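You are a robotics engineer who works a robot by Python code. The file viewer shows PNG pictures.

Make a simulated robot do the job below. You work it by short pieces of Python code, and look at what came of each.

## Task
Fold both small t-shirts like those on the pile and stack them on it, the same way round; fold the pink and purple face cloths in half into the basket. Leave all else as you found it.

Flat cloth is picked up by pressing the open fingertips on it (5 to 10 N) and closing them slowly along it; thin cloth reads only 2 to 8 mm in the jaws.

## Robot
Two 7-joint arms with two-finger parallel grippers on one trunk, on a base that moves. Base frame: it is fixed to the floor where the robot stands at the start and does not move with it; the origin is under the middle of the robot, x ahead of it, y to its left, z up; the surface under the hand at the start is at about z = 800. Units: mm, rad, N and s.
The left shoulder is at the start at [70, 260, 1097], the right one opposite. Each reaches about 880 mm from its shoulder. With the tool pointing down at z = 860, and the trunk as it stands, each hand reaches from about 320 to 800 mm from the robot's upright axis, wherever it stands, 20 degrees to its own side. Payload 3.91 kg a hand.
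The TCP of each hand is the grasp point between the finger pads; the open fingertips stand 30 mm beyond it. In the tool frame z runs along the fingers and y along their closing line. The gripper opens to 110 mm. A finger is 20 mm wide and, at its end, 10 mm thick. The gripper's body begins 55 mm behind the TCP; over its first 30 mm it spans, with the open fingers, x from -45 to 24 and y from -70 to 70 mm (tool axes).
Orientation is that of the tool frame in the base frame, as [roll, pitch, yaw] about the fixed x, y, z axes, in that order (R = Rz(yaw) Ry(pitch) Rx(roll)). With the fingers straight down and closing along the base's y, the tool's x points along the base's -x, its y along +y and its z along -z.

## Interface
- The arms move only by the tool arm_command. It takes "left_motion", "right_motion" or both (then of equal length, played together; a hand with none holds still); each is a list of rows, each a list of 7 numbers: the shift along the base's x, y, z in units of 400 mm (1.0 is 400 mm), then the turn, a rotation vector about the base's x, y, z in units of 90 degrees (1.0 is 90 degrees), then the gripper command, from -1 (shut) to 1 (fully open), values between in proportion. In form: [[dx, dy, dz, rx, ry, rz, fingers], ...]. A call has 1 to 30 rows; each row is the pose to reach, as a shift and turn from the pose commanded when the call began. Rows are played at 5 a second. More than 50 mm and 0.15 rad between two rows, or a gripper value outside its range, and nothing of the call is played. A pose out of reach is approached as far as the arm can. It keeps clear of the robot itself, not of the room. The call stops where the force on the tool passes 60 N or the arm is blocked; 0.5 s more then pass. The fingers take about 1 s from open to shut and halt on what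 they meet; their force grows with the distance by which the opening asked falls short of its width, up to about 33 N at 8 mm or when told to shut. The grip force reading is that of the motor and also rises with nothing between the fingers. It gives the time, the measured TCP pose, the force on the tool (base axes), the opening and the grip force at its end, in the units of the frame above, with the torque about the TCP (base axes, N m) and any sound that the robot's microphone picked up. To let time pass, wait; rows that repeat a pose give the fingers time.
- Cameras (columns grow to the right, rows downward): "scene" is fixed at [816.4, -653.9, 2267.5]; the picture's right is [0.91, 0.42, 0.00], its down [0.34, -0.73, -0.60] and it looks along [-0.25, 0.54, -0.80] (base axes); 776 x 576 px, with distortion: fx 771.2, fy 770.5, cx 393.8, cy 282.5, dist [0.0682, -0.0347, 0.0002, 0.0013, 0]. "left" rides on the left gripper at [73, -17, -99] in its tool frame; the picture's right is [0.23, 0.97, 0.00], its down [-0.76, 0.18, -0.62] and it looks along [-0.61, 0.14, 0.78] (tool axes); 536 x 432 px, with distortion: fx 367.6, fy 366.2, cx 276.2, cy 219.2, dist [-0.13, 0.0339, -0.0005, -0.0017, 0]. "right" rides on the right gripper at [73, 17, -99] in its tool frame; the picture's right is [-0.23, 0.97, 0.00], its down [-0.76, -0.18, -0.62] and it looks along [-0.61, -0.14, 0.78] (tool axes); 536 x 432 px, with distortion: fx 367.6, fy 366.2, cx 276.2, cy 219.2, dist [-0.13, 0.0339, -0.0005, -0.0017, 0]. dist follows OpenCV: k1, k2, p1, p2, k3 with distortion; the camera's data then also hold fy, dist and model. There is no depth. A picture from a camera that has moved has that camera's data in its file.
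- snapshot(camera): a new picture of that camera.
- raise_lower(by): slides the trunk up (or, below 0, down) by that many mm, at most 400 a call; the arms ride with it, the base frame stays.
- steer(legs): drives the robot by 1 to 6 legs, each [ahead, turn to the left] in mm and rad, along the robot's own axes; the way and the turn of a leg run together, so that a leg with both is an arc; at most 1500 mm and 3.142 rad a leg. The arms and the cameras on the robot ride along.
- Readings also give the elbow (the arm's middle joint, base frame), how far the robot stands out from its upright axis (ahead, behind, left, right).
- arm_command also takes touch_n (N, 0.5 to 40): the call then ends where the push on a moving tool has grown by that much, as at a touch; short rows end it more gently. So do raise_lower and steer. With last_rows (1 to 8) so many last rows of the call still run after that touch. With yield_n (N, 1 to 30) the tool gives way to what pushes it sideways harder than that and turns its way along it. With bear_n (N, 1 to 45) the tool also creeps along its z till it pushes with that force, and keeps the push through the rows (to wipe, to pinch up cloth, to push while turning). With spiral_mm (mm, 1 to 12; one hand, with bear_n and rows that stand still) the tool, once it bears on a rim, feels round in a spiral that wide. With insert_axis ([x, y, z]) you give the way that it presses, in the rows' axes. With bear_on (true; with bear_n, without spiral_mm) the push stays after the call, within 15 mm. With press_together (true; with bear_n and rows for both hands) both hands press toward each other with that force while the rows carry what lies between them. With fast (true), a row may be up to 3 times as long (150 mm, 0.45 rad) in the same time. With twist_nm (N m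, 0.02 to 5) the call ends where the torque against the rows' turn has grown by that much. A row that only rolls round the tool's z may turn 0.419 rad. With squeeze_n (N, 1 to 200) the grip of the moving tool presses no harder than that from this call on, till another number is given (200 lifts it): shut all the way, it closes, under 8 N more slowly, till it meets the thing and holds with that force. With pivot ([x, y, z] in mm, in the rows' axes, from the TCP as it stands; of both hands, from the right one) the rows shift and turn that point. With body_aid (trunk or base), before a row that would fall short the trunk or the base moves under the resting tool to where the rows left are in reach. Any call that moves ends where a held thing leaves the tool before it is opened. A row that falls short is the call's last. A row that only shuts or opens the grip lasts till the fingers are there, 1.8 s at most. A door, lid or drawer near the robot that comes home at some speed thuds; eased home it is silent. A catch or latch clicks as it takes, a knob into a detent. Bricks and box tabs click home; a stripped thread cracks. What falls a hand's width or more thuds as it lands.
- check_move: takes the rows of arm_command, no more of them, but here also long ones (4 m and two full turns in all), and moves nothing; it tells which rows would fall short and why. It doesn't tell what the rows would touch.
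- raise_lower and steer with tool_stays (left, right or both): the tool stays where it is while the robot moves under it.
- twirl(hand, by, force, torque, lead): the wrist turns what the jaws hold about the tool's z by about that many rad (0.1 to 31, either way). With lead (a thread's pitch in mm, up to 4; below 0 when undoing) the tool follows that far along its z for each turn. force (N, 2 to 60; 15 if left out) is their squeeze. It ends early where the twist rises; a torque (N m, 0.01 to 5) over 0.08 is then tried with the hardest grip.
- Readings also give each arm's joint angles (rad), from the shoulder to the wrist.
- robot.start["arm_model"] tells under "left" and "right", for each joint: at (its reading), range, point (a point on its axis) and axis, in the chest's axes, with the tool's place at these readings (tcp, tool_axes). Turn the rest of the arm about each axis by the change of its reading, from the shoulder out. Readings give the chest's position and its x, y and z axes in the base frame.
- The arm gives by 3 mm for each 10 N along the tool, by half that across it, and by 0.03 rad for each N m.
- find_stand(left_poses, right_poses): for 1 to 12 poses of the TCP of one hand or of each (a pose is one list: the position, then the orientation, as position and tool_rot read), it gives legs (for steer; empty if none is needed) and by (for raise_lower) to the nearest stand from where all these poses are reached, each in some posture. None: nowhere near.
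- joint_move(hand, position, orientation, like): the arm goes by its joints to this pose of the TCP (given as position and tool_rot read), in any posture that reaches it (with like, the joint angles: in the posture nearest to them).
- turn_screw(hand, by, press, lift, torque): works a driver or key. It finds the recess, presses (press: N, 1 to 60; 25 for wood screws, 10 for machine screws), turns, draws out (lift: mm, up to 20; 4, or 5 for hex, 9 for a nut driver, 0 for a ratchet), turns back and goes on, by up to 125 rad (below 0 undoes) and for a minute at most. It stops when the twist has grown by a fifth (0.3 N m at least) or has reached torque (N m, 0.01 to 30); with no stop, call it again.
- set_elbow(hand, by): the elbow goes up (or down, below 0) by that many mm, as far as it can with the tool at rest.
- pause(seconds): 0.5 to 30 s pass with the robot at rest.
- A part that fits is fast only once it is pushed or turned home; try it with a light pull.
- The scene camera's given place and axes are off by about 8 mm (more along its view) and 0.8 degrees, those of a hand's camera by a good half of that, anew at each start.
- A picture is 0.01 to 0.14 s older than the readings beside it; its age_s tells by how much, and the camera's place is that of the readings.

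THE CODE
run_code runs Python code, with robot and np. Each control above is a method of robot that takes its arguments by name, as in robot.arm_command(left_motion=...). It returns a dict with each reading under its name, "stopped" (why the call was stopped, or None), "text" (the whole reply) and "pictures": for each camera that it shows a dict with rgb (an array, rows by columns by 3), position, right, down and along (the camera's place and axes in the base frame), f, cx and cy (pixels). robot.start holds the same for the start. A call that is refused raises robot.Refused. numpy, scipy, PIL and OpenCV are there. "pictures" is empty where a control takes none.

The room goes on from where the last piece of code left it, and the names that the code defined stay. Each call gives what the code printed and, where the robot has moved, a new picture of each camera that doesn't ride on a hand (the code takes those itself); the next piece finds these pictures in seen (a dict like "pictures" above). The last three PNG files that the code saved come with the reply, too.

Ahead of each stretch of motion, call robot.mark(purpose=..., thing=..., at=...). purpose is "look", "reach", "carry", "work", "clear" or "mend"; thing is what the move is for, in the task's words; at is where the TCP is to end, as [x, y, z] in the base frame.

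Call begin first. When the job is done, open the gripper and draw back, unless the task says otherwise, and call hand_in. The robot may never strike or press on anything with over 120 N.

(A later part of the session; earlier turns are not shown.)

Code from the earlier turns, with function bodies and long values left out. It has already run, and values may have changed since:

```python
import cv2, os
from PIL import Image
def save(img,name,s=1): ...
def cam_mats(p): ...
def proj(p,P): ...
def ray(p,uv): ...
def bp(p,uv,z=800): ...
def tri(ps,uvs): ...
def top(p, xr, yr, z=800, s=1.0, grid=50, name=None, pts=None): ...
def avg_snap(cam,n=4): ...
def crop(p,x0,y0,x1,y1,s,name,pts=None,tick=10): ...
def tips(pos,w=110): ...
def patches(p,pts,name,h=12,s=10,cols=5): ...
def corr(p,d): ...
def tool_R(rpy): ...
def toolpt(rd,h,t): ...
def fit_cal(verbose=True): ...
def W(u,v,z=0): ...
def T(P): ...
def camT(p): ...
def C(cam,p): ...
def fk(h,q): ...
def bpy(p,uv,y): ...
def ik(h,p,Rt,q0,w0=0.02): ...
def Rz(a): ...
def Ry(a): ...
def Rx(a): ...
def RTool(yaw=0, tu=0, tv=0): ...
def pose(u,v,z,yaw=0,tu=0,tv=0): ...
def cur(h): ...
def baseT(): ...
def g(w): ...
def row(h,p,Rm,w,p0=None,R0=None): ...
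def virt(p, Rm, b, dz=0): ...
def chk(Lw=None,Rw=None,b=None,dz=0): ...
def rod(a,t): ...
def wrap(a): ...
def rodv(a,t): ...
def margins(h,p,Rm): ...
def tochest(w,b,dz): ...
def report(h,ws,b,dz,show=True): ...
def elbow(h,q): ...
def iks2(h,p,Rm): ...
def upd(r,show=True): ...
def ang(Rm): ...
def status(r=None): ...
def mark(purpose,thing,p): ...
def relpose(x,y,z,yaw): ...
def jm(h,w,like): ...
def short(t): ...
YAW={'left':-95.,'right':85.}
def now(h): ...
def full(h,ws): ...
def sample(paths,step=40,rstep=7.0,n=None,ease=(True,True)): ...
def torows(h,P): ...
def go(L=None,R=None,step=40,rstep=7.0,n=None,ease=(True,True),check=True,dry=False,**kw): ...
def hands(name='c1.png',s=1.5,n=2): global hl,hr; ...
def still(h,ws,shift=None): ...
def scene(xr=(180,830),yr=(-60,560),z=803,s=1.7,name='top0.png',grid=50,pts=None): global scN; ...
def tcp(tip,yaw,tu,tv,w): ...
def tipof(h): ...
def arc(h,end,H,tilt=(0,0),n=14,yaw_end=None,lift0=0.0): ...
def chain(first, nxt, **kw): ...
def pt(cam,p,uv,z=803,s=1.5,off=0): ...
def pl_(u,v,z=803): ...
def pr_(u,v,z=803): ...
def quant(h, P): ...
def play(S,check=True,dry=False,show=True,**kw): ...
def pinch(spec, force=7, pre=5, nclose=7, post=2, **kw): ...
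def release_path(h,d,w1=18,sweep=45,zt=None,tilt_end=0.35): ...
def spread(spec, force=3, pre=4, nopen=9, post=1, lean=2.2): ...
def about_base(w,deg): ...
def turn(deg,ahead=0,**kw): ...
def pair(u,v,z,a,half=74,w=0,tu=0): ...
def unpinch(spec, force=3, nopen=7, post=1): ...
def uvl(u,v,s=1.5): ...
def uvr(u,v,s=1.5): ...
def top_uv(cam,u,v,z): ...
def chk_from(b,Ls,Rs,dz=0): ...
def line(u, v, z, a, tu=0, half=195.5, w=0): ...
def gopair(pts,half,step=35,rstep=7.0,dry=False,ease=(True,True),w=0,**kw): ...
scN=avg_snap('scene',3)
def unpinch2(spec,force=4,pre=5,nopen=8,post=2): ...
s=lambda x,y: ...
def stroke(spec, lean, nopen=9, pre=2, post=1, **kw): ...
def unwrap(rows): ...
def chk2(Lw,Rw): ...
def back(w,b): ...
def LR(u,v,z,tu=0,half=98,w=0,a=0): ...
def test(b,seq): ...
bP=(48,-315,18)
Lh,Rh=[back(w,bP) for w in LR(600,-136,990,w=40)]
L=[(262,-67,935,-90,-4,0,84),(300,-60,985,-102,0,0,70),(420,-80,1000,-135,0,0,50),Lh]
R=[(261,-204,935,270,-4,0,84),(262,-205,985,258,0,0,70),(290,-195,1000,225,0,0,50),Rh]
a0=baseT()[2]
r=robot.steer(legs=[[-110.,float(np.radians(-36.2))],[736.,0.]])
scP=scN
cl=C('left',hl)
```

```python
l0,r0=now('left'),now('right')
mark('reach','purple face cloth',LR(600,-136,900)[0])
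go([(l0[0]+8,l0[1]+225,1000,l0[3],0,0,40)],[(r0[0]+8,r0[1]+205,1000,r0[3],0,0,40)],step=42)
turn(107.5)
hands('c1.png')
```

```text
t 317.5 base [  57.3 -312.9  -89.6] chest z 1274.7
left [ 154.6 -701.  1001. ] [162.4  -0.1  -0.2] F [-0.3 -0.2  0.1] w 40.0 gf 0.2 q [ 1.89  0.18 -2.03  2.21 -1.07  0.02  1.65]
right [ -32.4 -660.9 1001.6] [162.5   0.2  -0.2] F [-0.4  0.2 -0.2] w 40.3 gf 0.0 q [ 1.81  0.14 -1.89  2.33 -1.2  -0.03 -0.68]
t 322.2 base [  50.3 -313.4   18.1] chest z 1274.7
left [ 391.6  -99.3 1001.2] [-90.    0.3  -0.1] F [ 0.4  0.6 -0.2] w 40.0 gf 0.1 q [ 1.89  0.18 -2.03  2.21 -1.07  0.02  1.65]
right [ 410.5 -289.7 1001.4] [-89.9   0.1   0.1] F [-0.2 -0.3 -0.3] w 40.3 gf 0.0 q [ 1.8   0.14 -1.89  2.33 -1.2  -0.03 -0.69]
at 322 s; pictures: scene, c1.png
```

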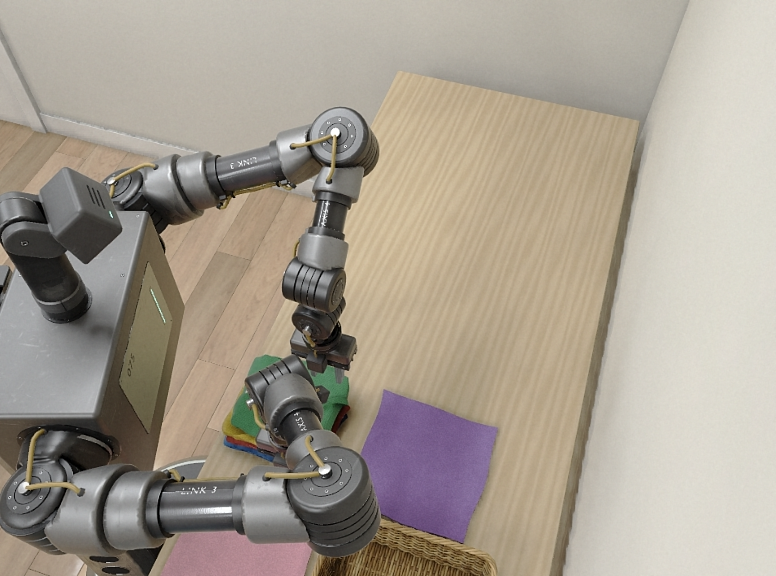

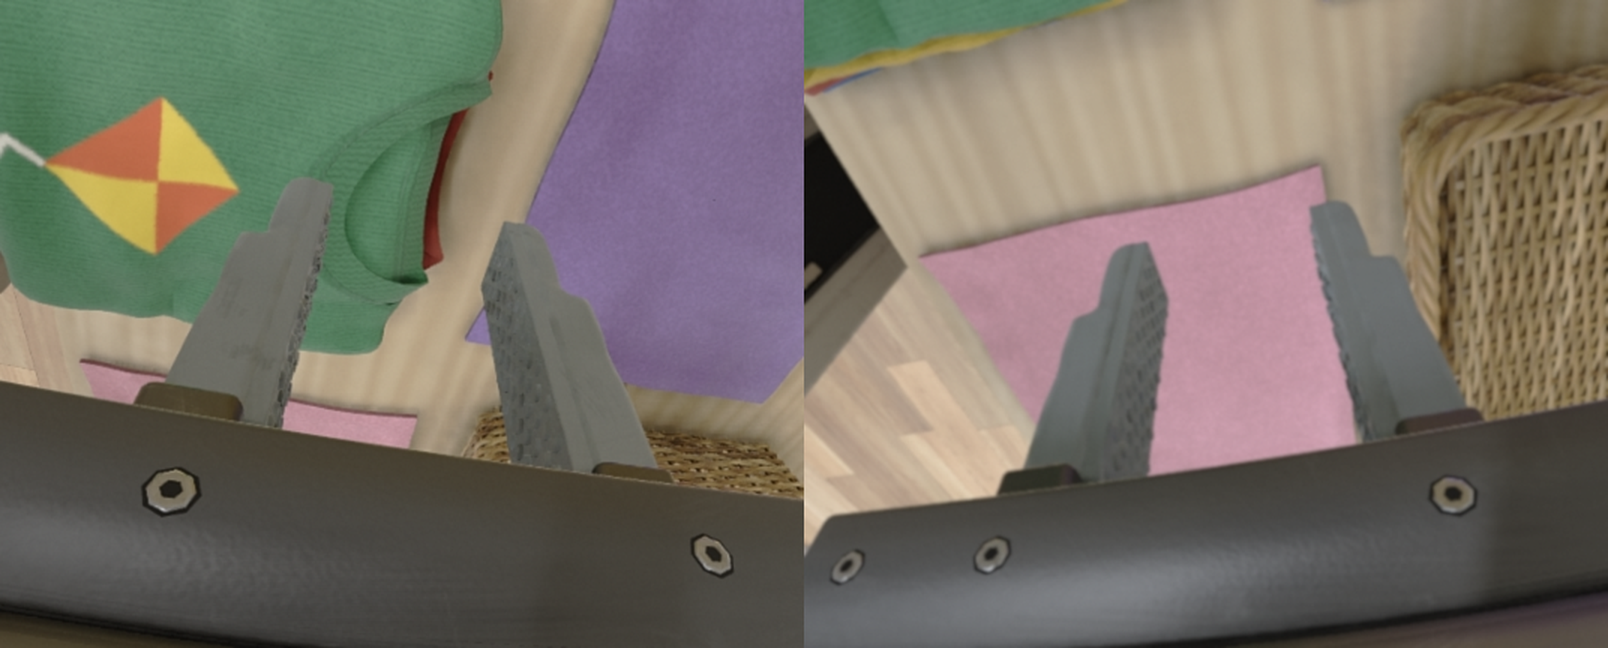

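```python
hl_c,hr_c=hl,hr
def outline(cam,xr,yr,z,test,s=2):
    raw=top(cam,xr,yr,z=z,s=s,grid=0).astype(int)
    m=test(raw[...,0],raw[...,1],raw[...,2]).astype(np.uint8)
    m=cv2.morphologyEx(m,cv2.MORPH_OPEN,np.ones((3,3),np.uint8))
    n,lab,st,_=cv2.connectedComponentsWithStats(m); m=lab==1+np.argmax(st[1:,4])
    us=xr[1]-np.arange(m.shape[0])/s; vs=yr[1]-np.arange(m.shape[1])/s
    return m,us,vs
m,us,vs=outline(C('scene',scP),(440,760),(-300,30),803.5,lambda r,g_,b:b>g_+3)
for v in (-25,-38,-60,-100,-136,-170,-210,-234,-250):
    j=np.argmin(abs(vs-v)); u=us[m[:,j]]; print('v',v,u.min(),u.max(),(u.min()+u.max())/2,u.max()-u.min())
for u in (485,520,560,597,640,680,710):
    i=np.argmin(abs(us-u)); v=vs[m[i]]; print('u',u,v.max(),v.min(),(v.min()+v.max())/2,v.max()-v.min())
print('L cam: near right',pl_(466,341,803.5).round(0),'far right',pl_(765,402,803.5).round(0),'near edge',pl_(614,2,803.5).round(0),pl_(560,140,803.5).round(0))
print('pink L',pl_(80,360,803.5).round(0),pl_(417,417,803.5).round(0),'R',pr_(918,257,803.5).round(0),pr_(1320,166,803.5).round(0))
```

```text
v -25 475.5 725.5 600.5 250.0
v -38 477.0 725.5 601.25 248.5
v -60 479.0 725.0 602.0 246.0
v -100 476.5 727.0 601.75 250.5
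v -136 474.5 729.0 601.75 254.5
v -170 474.5 726.0 600.25 251.5
v -210 471.5 719.5 595.5 248.0
v -234 467.5 717.0 592.25 249.5
v -250 465.0 717.0 591.0 252.0
u 485 -7.5 -257.5 -132.5 250.0
u 520 -10.5 -260.5 -135.5 250.0
u 560 -12.0 -265.0 -138.5 253.0
u 597 -14.0 -270.0 -142.0 256.0
u 640 -19.0 -270.0 -144.5 251.0
u 680 -21.5 -268.0 -144.75 246.5
u 710 -19.5 -268.5 -144.0 249.0
L cam: near right [ 468. -262.  804.] far right [ 725. -271.  804.] near edge [479. -43. 804.] [ 478. -114.  804.]
pink L [ 199. -342.  804.] [ 453. -344.  804.] R [ 198. -338.  804.] [ 452. -341.  804.]
at 322 s; pictures: none, as the robot has not moved
```

```python
HC=95; aP=-2.8
e=LR(597.5,-144,839,half=HC,w=40,a=aP); m1=LR(590,-146,890,half=HC,w=40,a=aP); m0=LR(520,-165,975,half=HC,w=40,a=-1)
print(np.round(e,1))
mark('reach','purple face cloth',e[0])
go([m0[0],m1[0],e[0]],[m0[1],m1[1],e[1]],step=32)
hands('c1.png')
```

```text
[[ 602.1  -49.1  839.   -92.8    0.    -0.    40. ]
 [ 592.9 -238.9  839.   267.2    0.    -0.    40. ]]
t 325.3 base [  50.3 -313.4   18. ] chest z 1275.4
left [602.4 -49.4 838.8] [-93.1  -0.2   0. ] F [0.5 0.5 0.2] w 40.0 gf 0.0 q [ 1.48 -0.05 -2.22  0.95 -0.98  0.28  0.75]
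right [ 592.6 -239.3  838.9] [-92.7   0.2  -0.1] F [-0.2 -0.4  0. ] w 40.3 gf 0.0 q [ 1.5   0.1  -2.13  1.37 -1.    0.03 -1.48]
at 325 s; pictures: scene, c1.png
```

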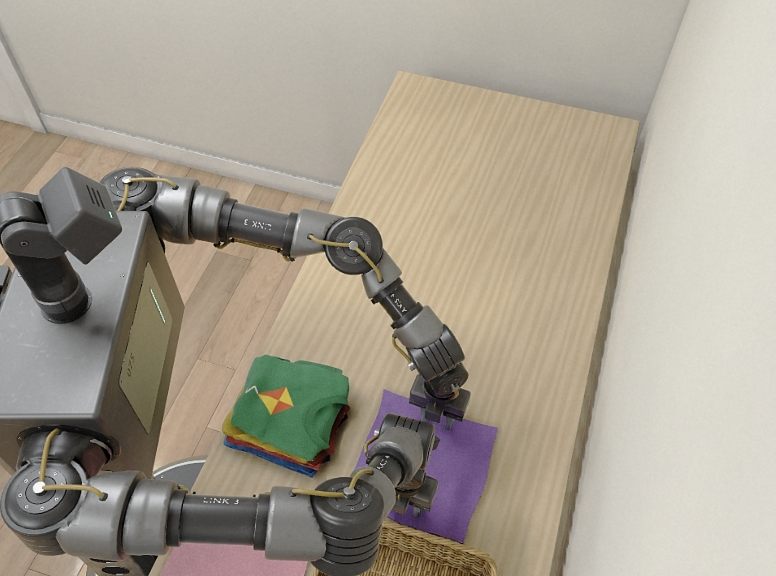

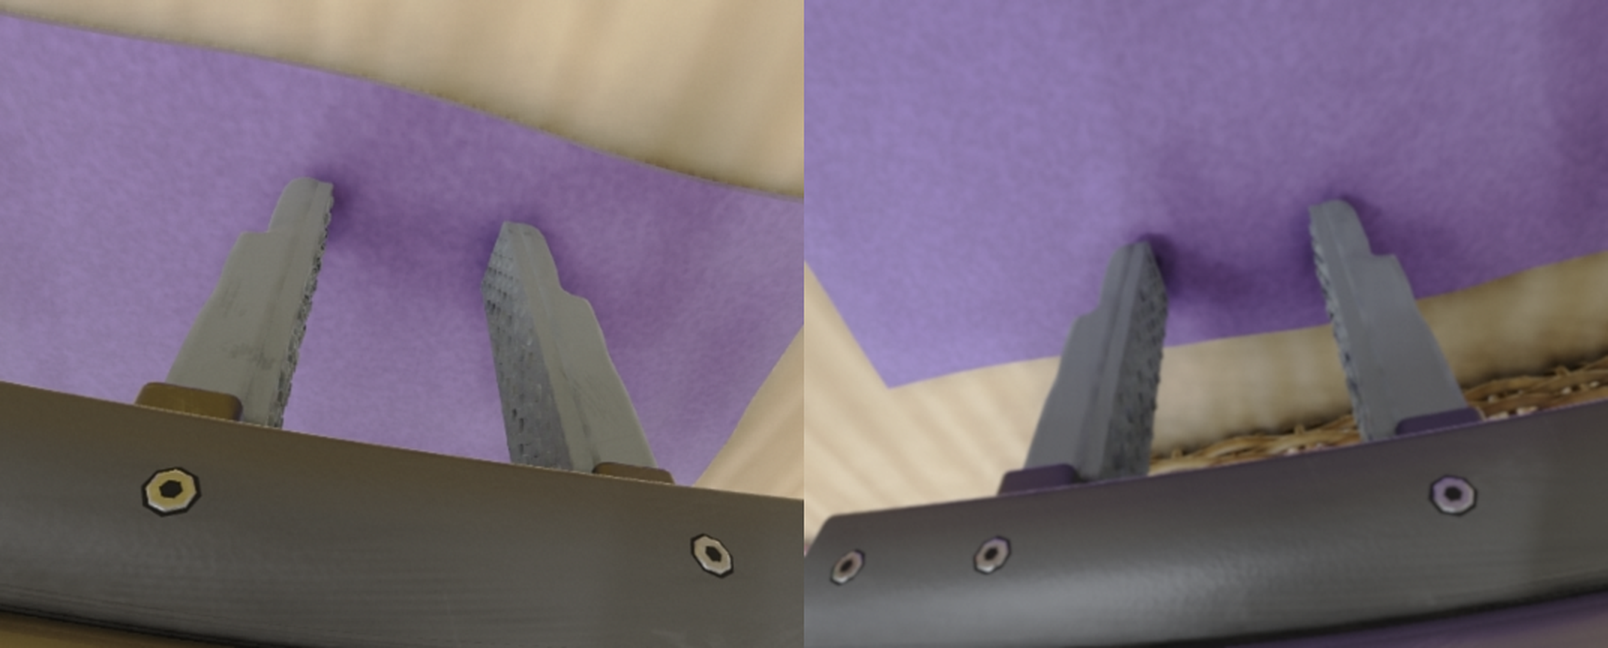

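```python
z=803.5
print('R near corner',pr_(889,387,z).round(1),'near edge',pr_(806,264,z).round(1),'side',pr_(1240,336,z).round(1))
print('L far edge',pl_(802,328,z).round(1),pl_(703,480,z).round(1),'side',pl_(440,100,z).round(1))
mark('work','purple face cloth (pinch its middle line)',(602,-49,831))
pinch({'left':((1,0),0,(0,0)),'right':((1,0),0,(0,0))},force=7,pre=5,nclose=8,post=2)
hands('c1.png')
```

```text
R near corner [ 462.5 -257.1  803.5] near edge [ 469.7 -206.5  803.5] side [ 585.4 -269.3  803.5]
L far edge [729.4 -60.9 803.5] [ 737.1 -138.9  803.5] side [603.8 -16.6 803.5]
t 329.7 base [  50.3 -313.4   18. ] chest z 1275.5
left [602.1 -49.9 833.2] [-92.8   0.3   0.1] F [0.3 0.6 7.7] w 4.7 gf 17.2 q [ 1.46 -0.05 -2.22  0.93 -0.97  0.26  0.74]
right [ 592.8 -238.9  833.7] [-92.9  -0.1   0.2] F [-0.5  0.4  6.4] w 4.7 gf 17.1 q [ 1.48  0.1  -2.13  1.35 -0.99  0.03 -1.49]
at 330 s; pictures: scene, c1.png
```

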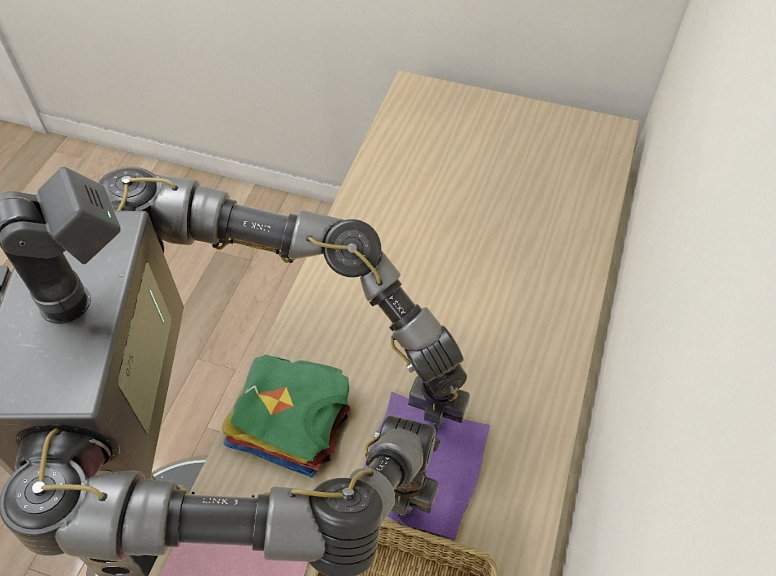

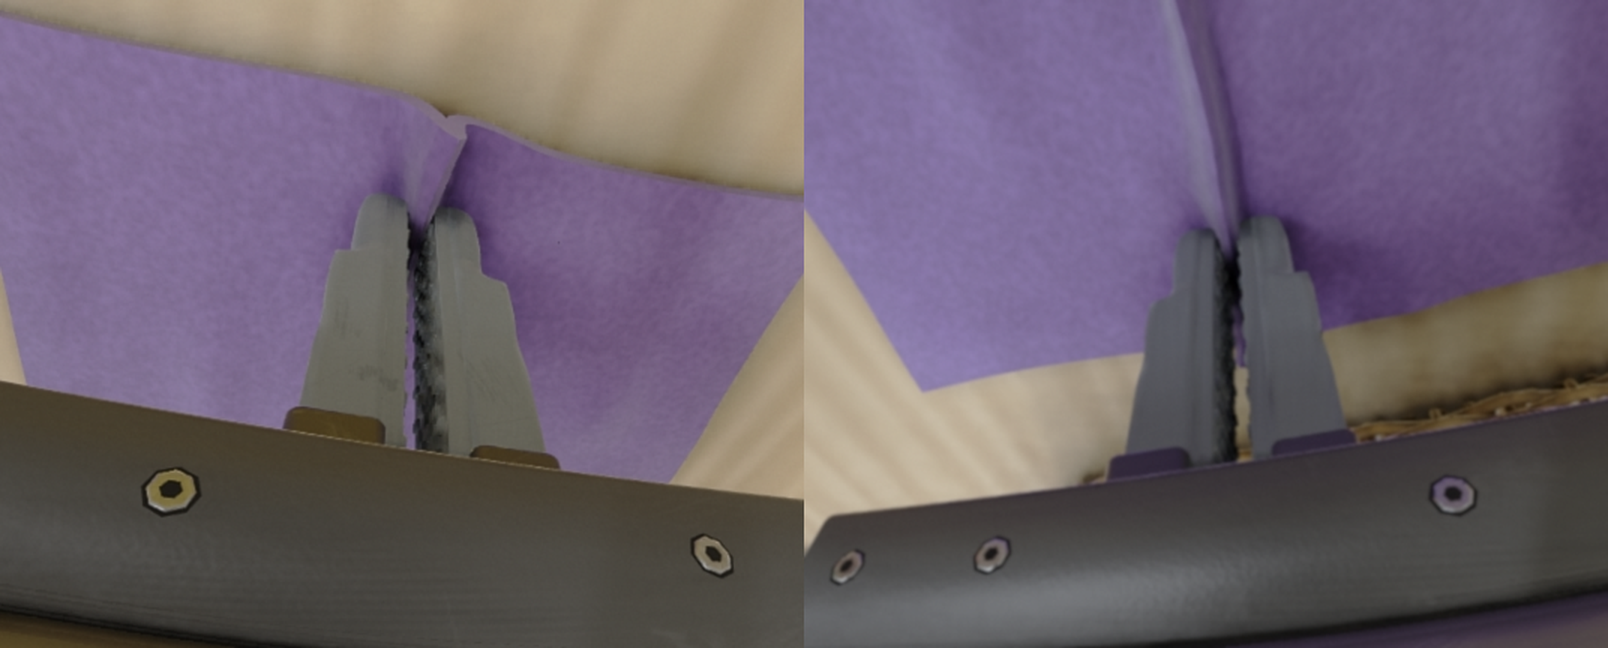

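```python
def goline(pts,half,step=35,rstep=7.0,dry=False,ease=(True,True),w=0,rows=False,**kw):
    # pts: (u,v,z,a,tu); both hands as one rigid bar
    l0,r0=now('left'),now('right'); c0=(l0[:3]+r0[:3])/2; d=l0[:2]-r0[:2]; a0=np.degrees(np.arctan2(-d[0],d[1]))
    t0=l0[4]*np.cos(np.radians(a0))+l0[5]*np.sin(np.radians(a0))
    P=np.array([[*c0,a0,t0,0,0]]+[[*p[:4],(p[4] if len(p)>4 else 0),0,0] for p in pts],float)
    S=sample({'c':P},step,rstep,None,ease)['c']
    X=[LR(s[0],s[1],s[2],s[4],half,w,s[3]) for s in S]
    D={'left':np.array([x[0] for x in X]),'right':np.array([x[1] for x in X])}
    return D if rows else play(D,dry=dry,**kw)
bB=(*baseT()[:2],-13)
Lp,Rp=[back(w,bB) for w in LR(690,-468,1060,half=HC)]
cP=(np.array(Lp[:2])+np.array(Rp[:2]))/2; aa=Lp[3]+90; print(cP,aa)
pts=[(597.5,-144,900,-2.8),(600,-143,965,-1),(630,-132,1035,12),(cP[0],cP[1],1060,aa)]
mark('carry','purple face cloth',LR(690,-468,1060,half=HC)[0])
goline(pts,94.7,step=24,rstep=5)
hands('c1.png')
scN=avg_snap('scene',3); save(scN['rgb'][260:560,300:600],'sc.png',3.2)
```

```text
[ 678.234 -116.344] 31.010142985756218
t 333.4 base [  50.3 -313.4   18. ] chest z 1274.4
left [ 629.2  -35.4 1055.7] [-59.   -0.5  -0.3] F [ 0.4 -0.1  0. ] w 4.3 gf 16.7 q [ 1.84 -0.02 -2.1   1.02 -1.25  0.52  1.27]
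right [ 726.9 -197.8 1056.9] [-58.9   0.3   0.1] F [-0.3 -0.3 -0.5] w 4.3 gf 16.9 q [ 1.84 -0.14 -2.39  0.76 -1.11  0.79 -2.39]
at 334 s; pictures: scene, c1.png, sc.png
```

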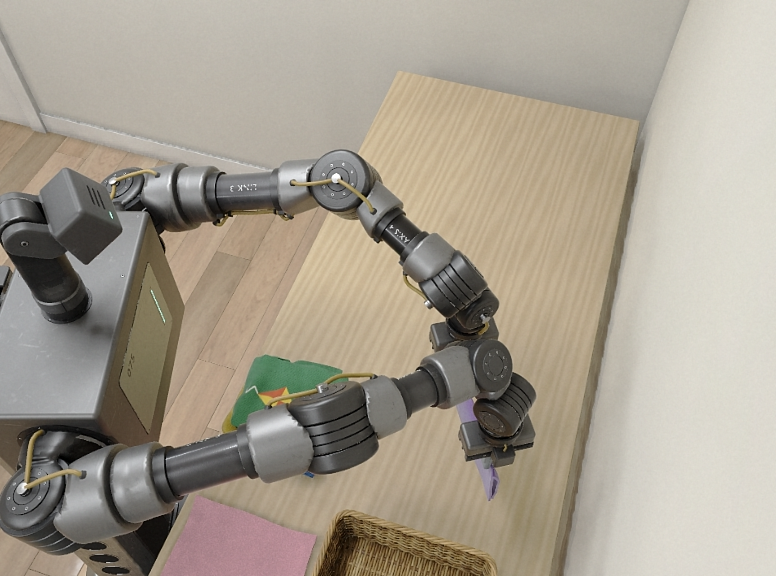

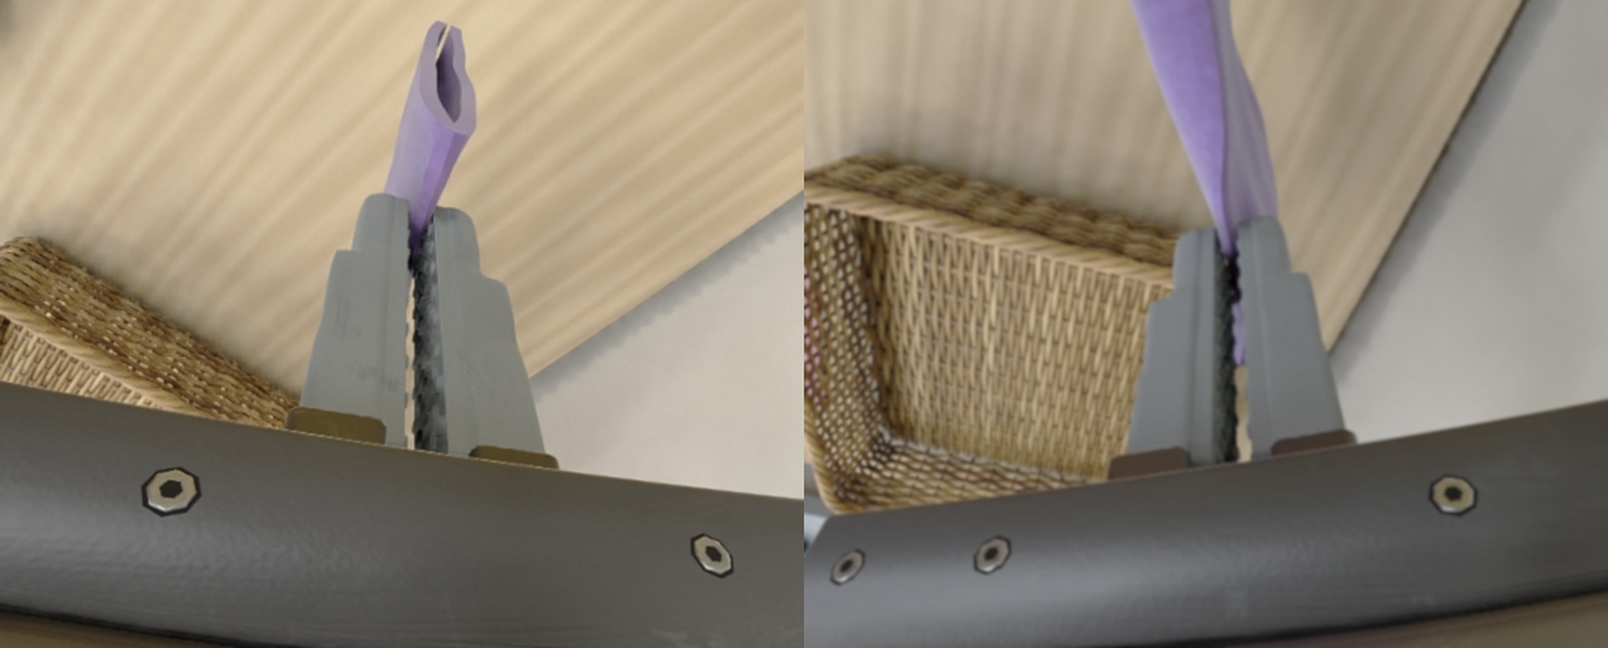

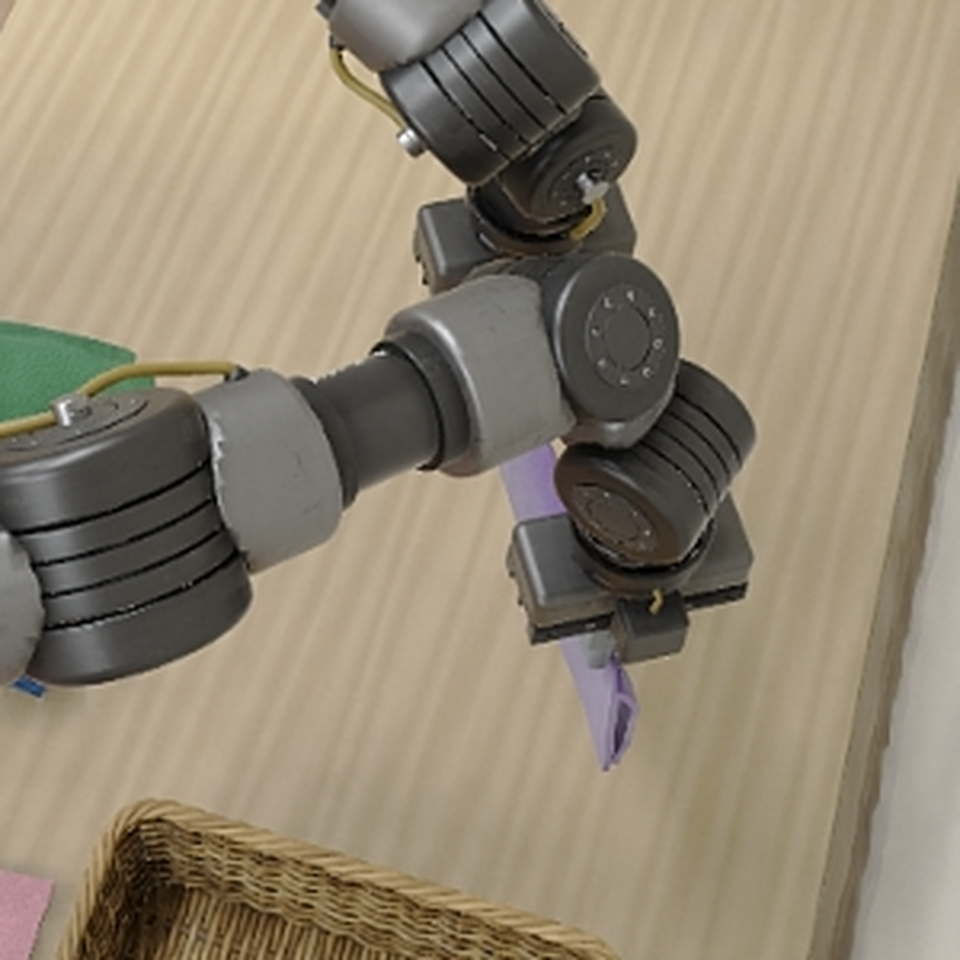

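```python
hl_d,hr_d=hl,hr
mark('carry','purple face cloth',LR(690,-468,1056,half=HC)[0])
turn(-31)
hands('c1.png')
hl_e,hr_e=hl,hr
ims=[]
for z in (888,808):
    row_=[]
    for c_ in (C('left',hl),C('right',hr),C('right',hr_d)):
        top(c_,(440,860),(-700,-260),z=z,s=1.2,name='t.png',grid=50); row_.append(np.array(Image.open('t.png').convert('RGB')))
    ims.append(np.hstack(row_))
save(np.vstack(ims),'top0.png')
```

```text
t 336.2 base [  55.5 -310.7  -13.5] chest z 1274.4
left [ 691.1 -375.9 1056.1] [-90.6  -0.6  -0.2] F [ 0.3 -0.2 -0.3] w 4.3 gf 15.8 q [ 1.84 -0.02 -2.1   1.01 -1.25  0.52  1.26]
right [ 689.3 -565.8 1056.5] [-90.4   0.1  -0.1] F [-0.3  0.  -0.2] w 4.3 gf 16.4 q [ 1.84 -0.14 -2.4   0.75 -1.11  0.79 -2.39]
at 337 s; pictures: scene, c1.png, t.png, top0.png
```

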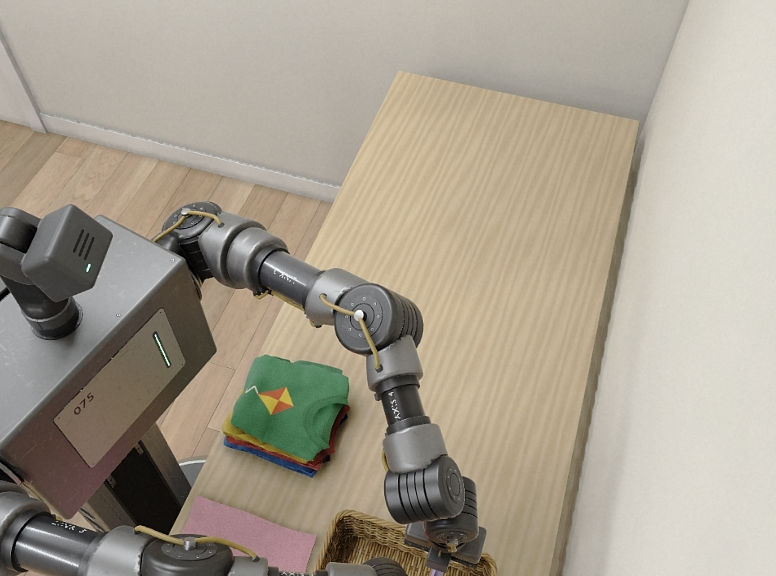

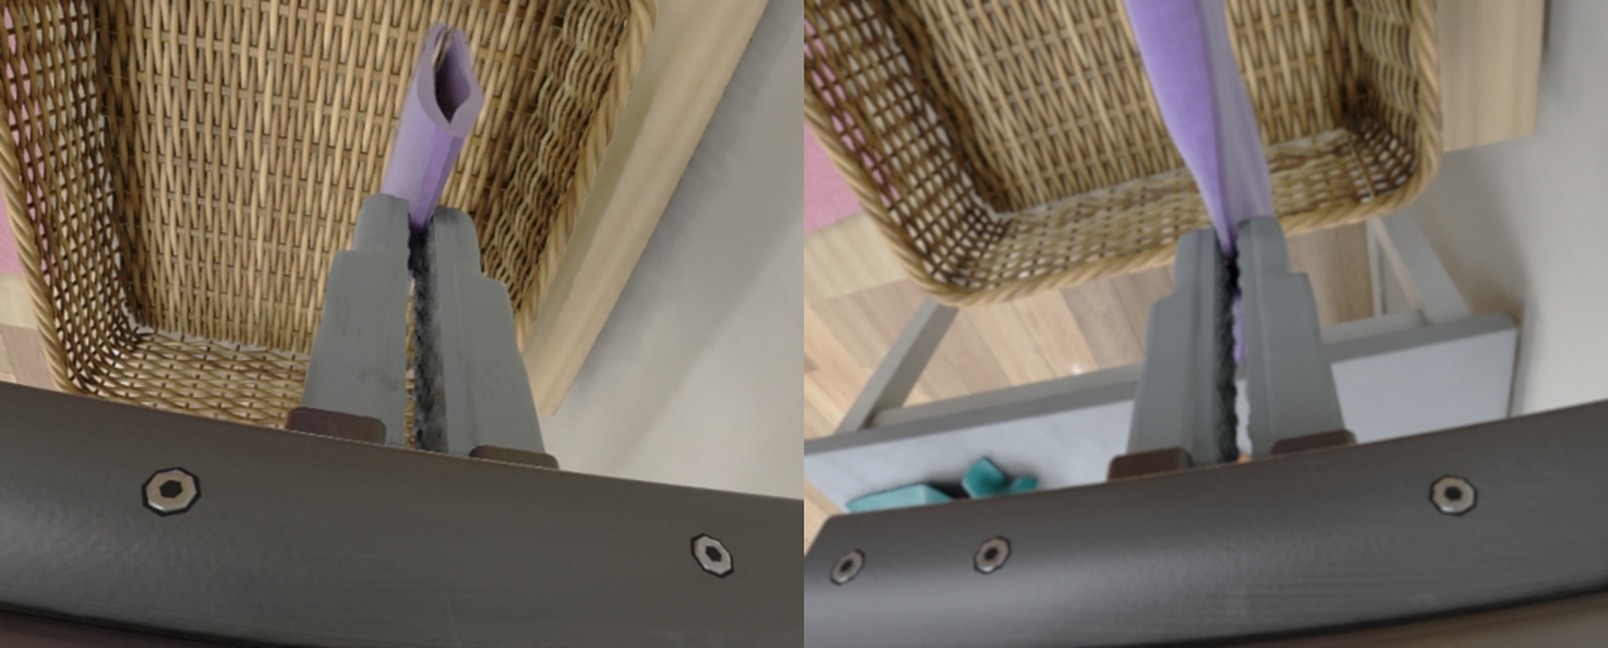

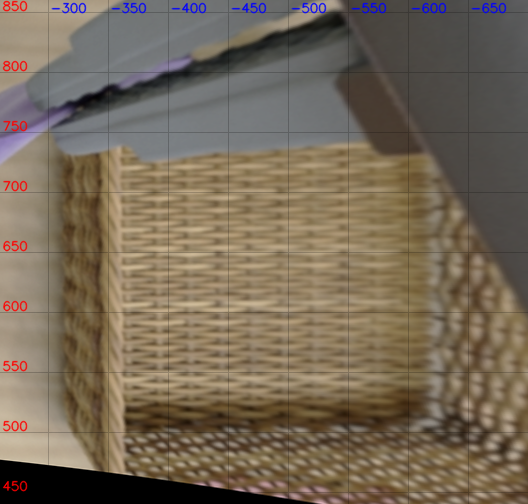

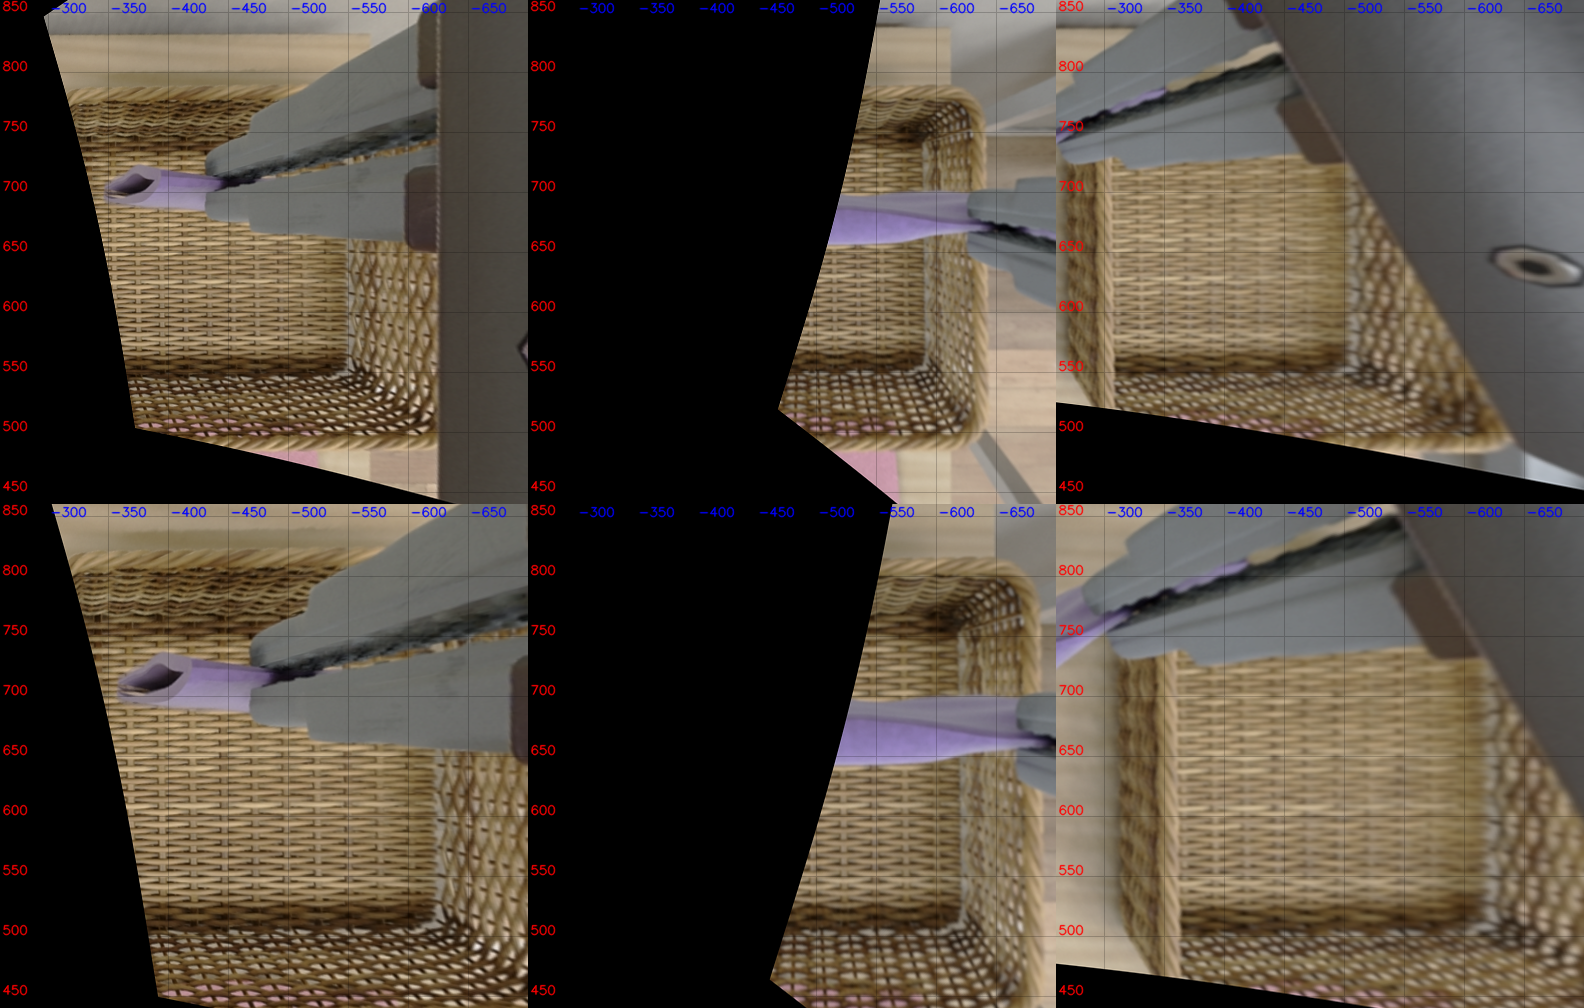

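```python
cl,cr=C('left',hl),C('right',hr)
print('floor corner',tri([cl,cr],[uvl(140,328),uvr(1003,217)]).round(1))
def tp(u,z,t,v=-469.5): return (u-30*np.sin(np.radians(t)),v,z+30*np.cos(np.radians(t)),0,t)
pts=[tp(722,985,3),tp(735,935,7),tp(730,913,9),tp(712,895,12),tp(680,865,15),tp(646,838,18),tp(624,823,20)]
mark('carry','purple face cloth into the basket',LR(*pts[-1][:3],half=HC)[0])
goline(pts,94.7,step=15,rstep=4)
hands('c1.png')
```

```text
floor corner [ 518.  -620.5  812.7]
t 341.3 base [  55.5 -310.7  -13.5] chest z 1276.7
left [ 613.2 -375.   851.4] [-90.   19.9   0.2] F [ 0.9 -0.2  0.4] w 4.3 gf 16.1 q [ 1.51  0.01 -2.15  1.47 -1.03 -0.35  1.71]
right [ 613.2 -564.5  851.4] [-90.1  19.9   0.1] F [-0.3  0.  -0.2] w 4.3 gf 15.3 q [ 1.48  0.23 -2.08  1.44 -0.83 -0.31 -2.18]
at 341 s; pictures: scene, c1.png
```

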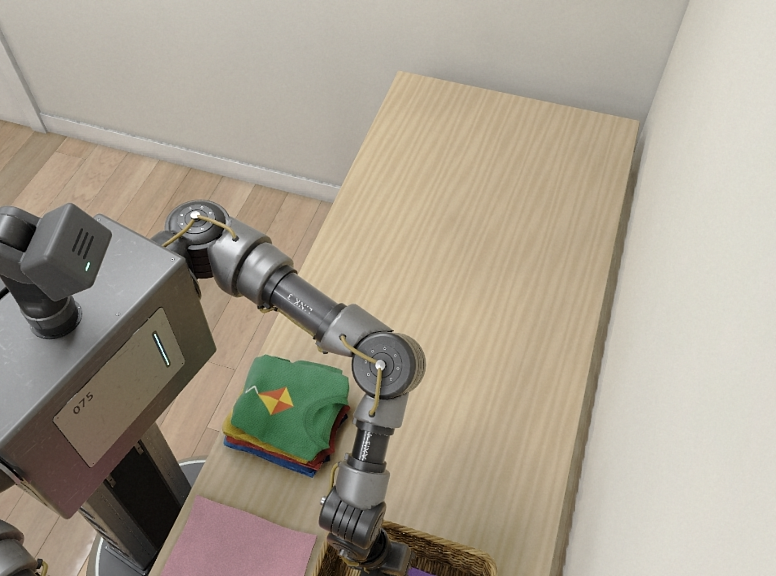

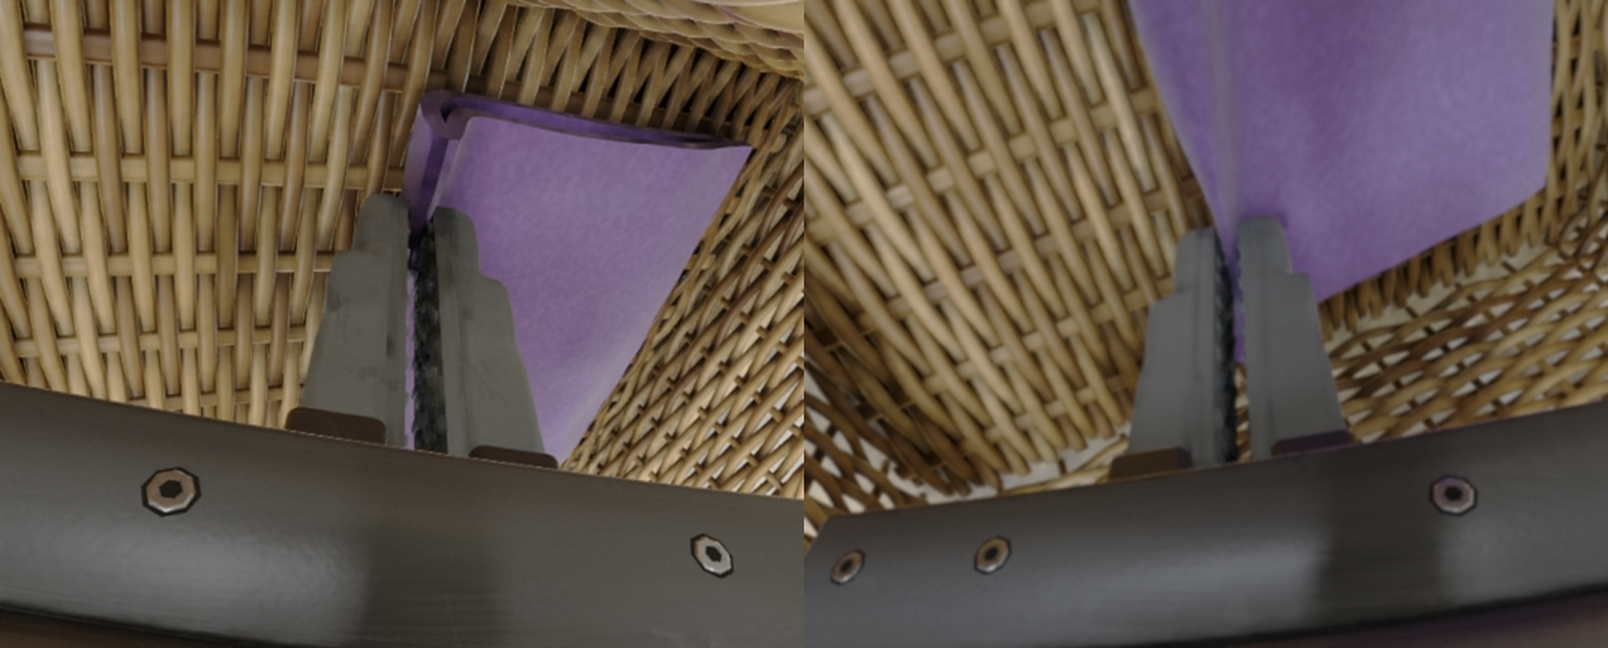

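```python
for z in (812,818): print(z,'L corner',pl_(752,146,z).round(0),'edge',pl_(560,455,z).round(0),'R corner',pr_(1543,186,z).round(0),pr_(1553,10,z).round(0))
print(tipof('left'),tipof('right'))
S={h:release_path(h,(-1,0),w1=18,sweep=38,zt=822,tilt_end=0.25) for h in('left','right')}
print(np.round(S['left'],1))
for s in S['left']:
    t=np.radians(s[4]); print('body corner',round(s[0]-55*np.sin(t)-70*np.cos(t)),round(s[2]+55*np.cos(t)-70*np.sin(t)))
```

```text
812 L corner [ 745. -342.  812.] edge [ 741. -505.  812.] R corner [ 741. -590.  812.] [ 739. -530.  812.]
818 L corner [ 736. -340.  818.] edge [ 732. -495.  818.] R corner [ 735. -585.  818.] [ 733. -529.  818.]
[ 623.453 -374.936  823.194] [ 623.403 -564.462  823.194]
[[ 613.2 -375.   850.2  -90.    19.9    0.2   18. ]
 [ 614.  -375.   850.5  -90.    18.3    0.1   18. ]
 [ 613.3 -375.   850.8  -90.    15.9    0.1   18. ]
 [ 607.2 -375.   851.2  -90.    12.9    0.1   18. ]
 [ 595.5 -375.   851.5  -90.    10.     0.1   18. ]
 [ 582.8 -375.   851.9  -90.     5.     0.    18. ]]
body corner 529 878
body corner 530 881
body corner 531 885
body corner 527 889
body corner 517 894
body corner 508 901
at 341 s; pictures: none, as the robot has not moved
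```

```python
nxt={'left':[LR(572,-469.5,875,0,HC,24)[0],LR(566,-469.5,930,0,HC,40)[0],LR(550,-469.5,985,0,HC,40)[0]],'right':[LR(572,-469.5,875,0,HC,24)[1],LR(566,-469.5,930,0,HC,40)[1],LR(550,-469.5,985,0,HC,40)[1]]}
for h in nxt: nxt[h][0]=(578,*nxt[h][0][1:]); nxt[h][1]=(574,*nxt[h][1][1:])
mark('clear','purple face cloth',nxt['left'][-1])
play(chain(S,nxt,step=28))
hands('c1.png')
ims=[]
for c_ in (C('left',hl),C('right',hr)):
    top(c_,(480,800),(-660,-290),z=813,s=2,name='t.png',grid=50); ims.append(np.array(Image.open('t.png').convert('RGB')))
save(np.hstack(ims),'top0.png')
```

```text
t 344.3 base [  55.5 -310.7  -13.5] chest z 1273.9
left [ 550.2 -374.1  984.8] [-89.9   0.2  -0.1] F [ 0.3 -0.2 -0.2] w 40.3 gf 0.0 q [ 1.75  0.11 -1.94  1.7  -1.2   0.13  1.81]
right [ 550.1 -564.8  984.8] [-90.1   0.1  -0. ] F [-0.2 -0.2 -0.3] w 39.6 gf 0.0 q [ 1.73  0.26 -1.94  1.61 -1.23  0.14 -2.03]
at 344 s; pictures: scene, c1.png, t.png, top0.png
```

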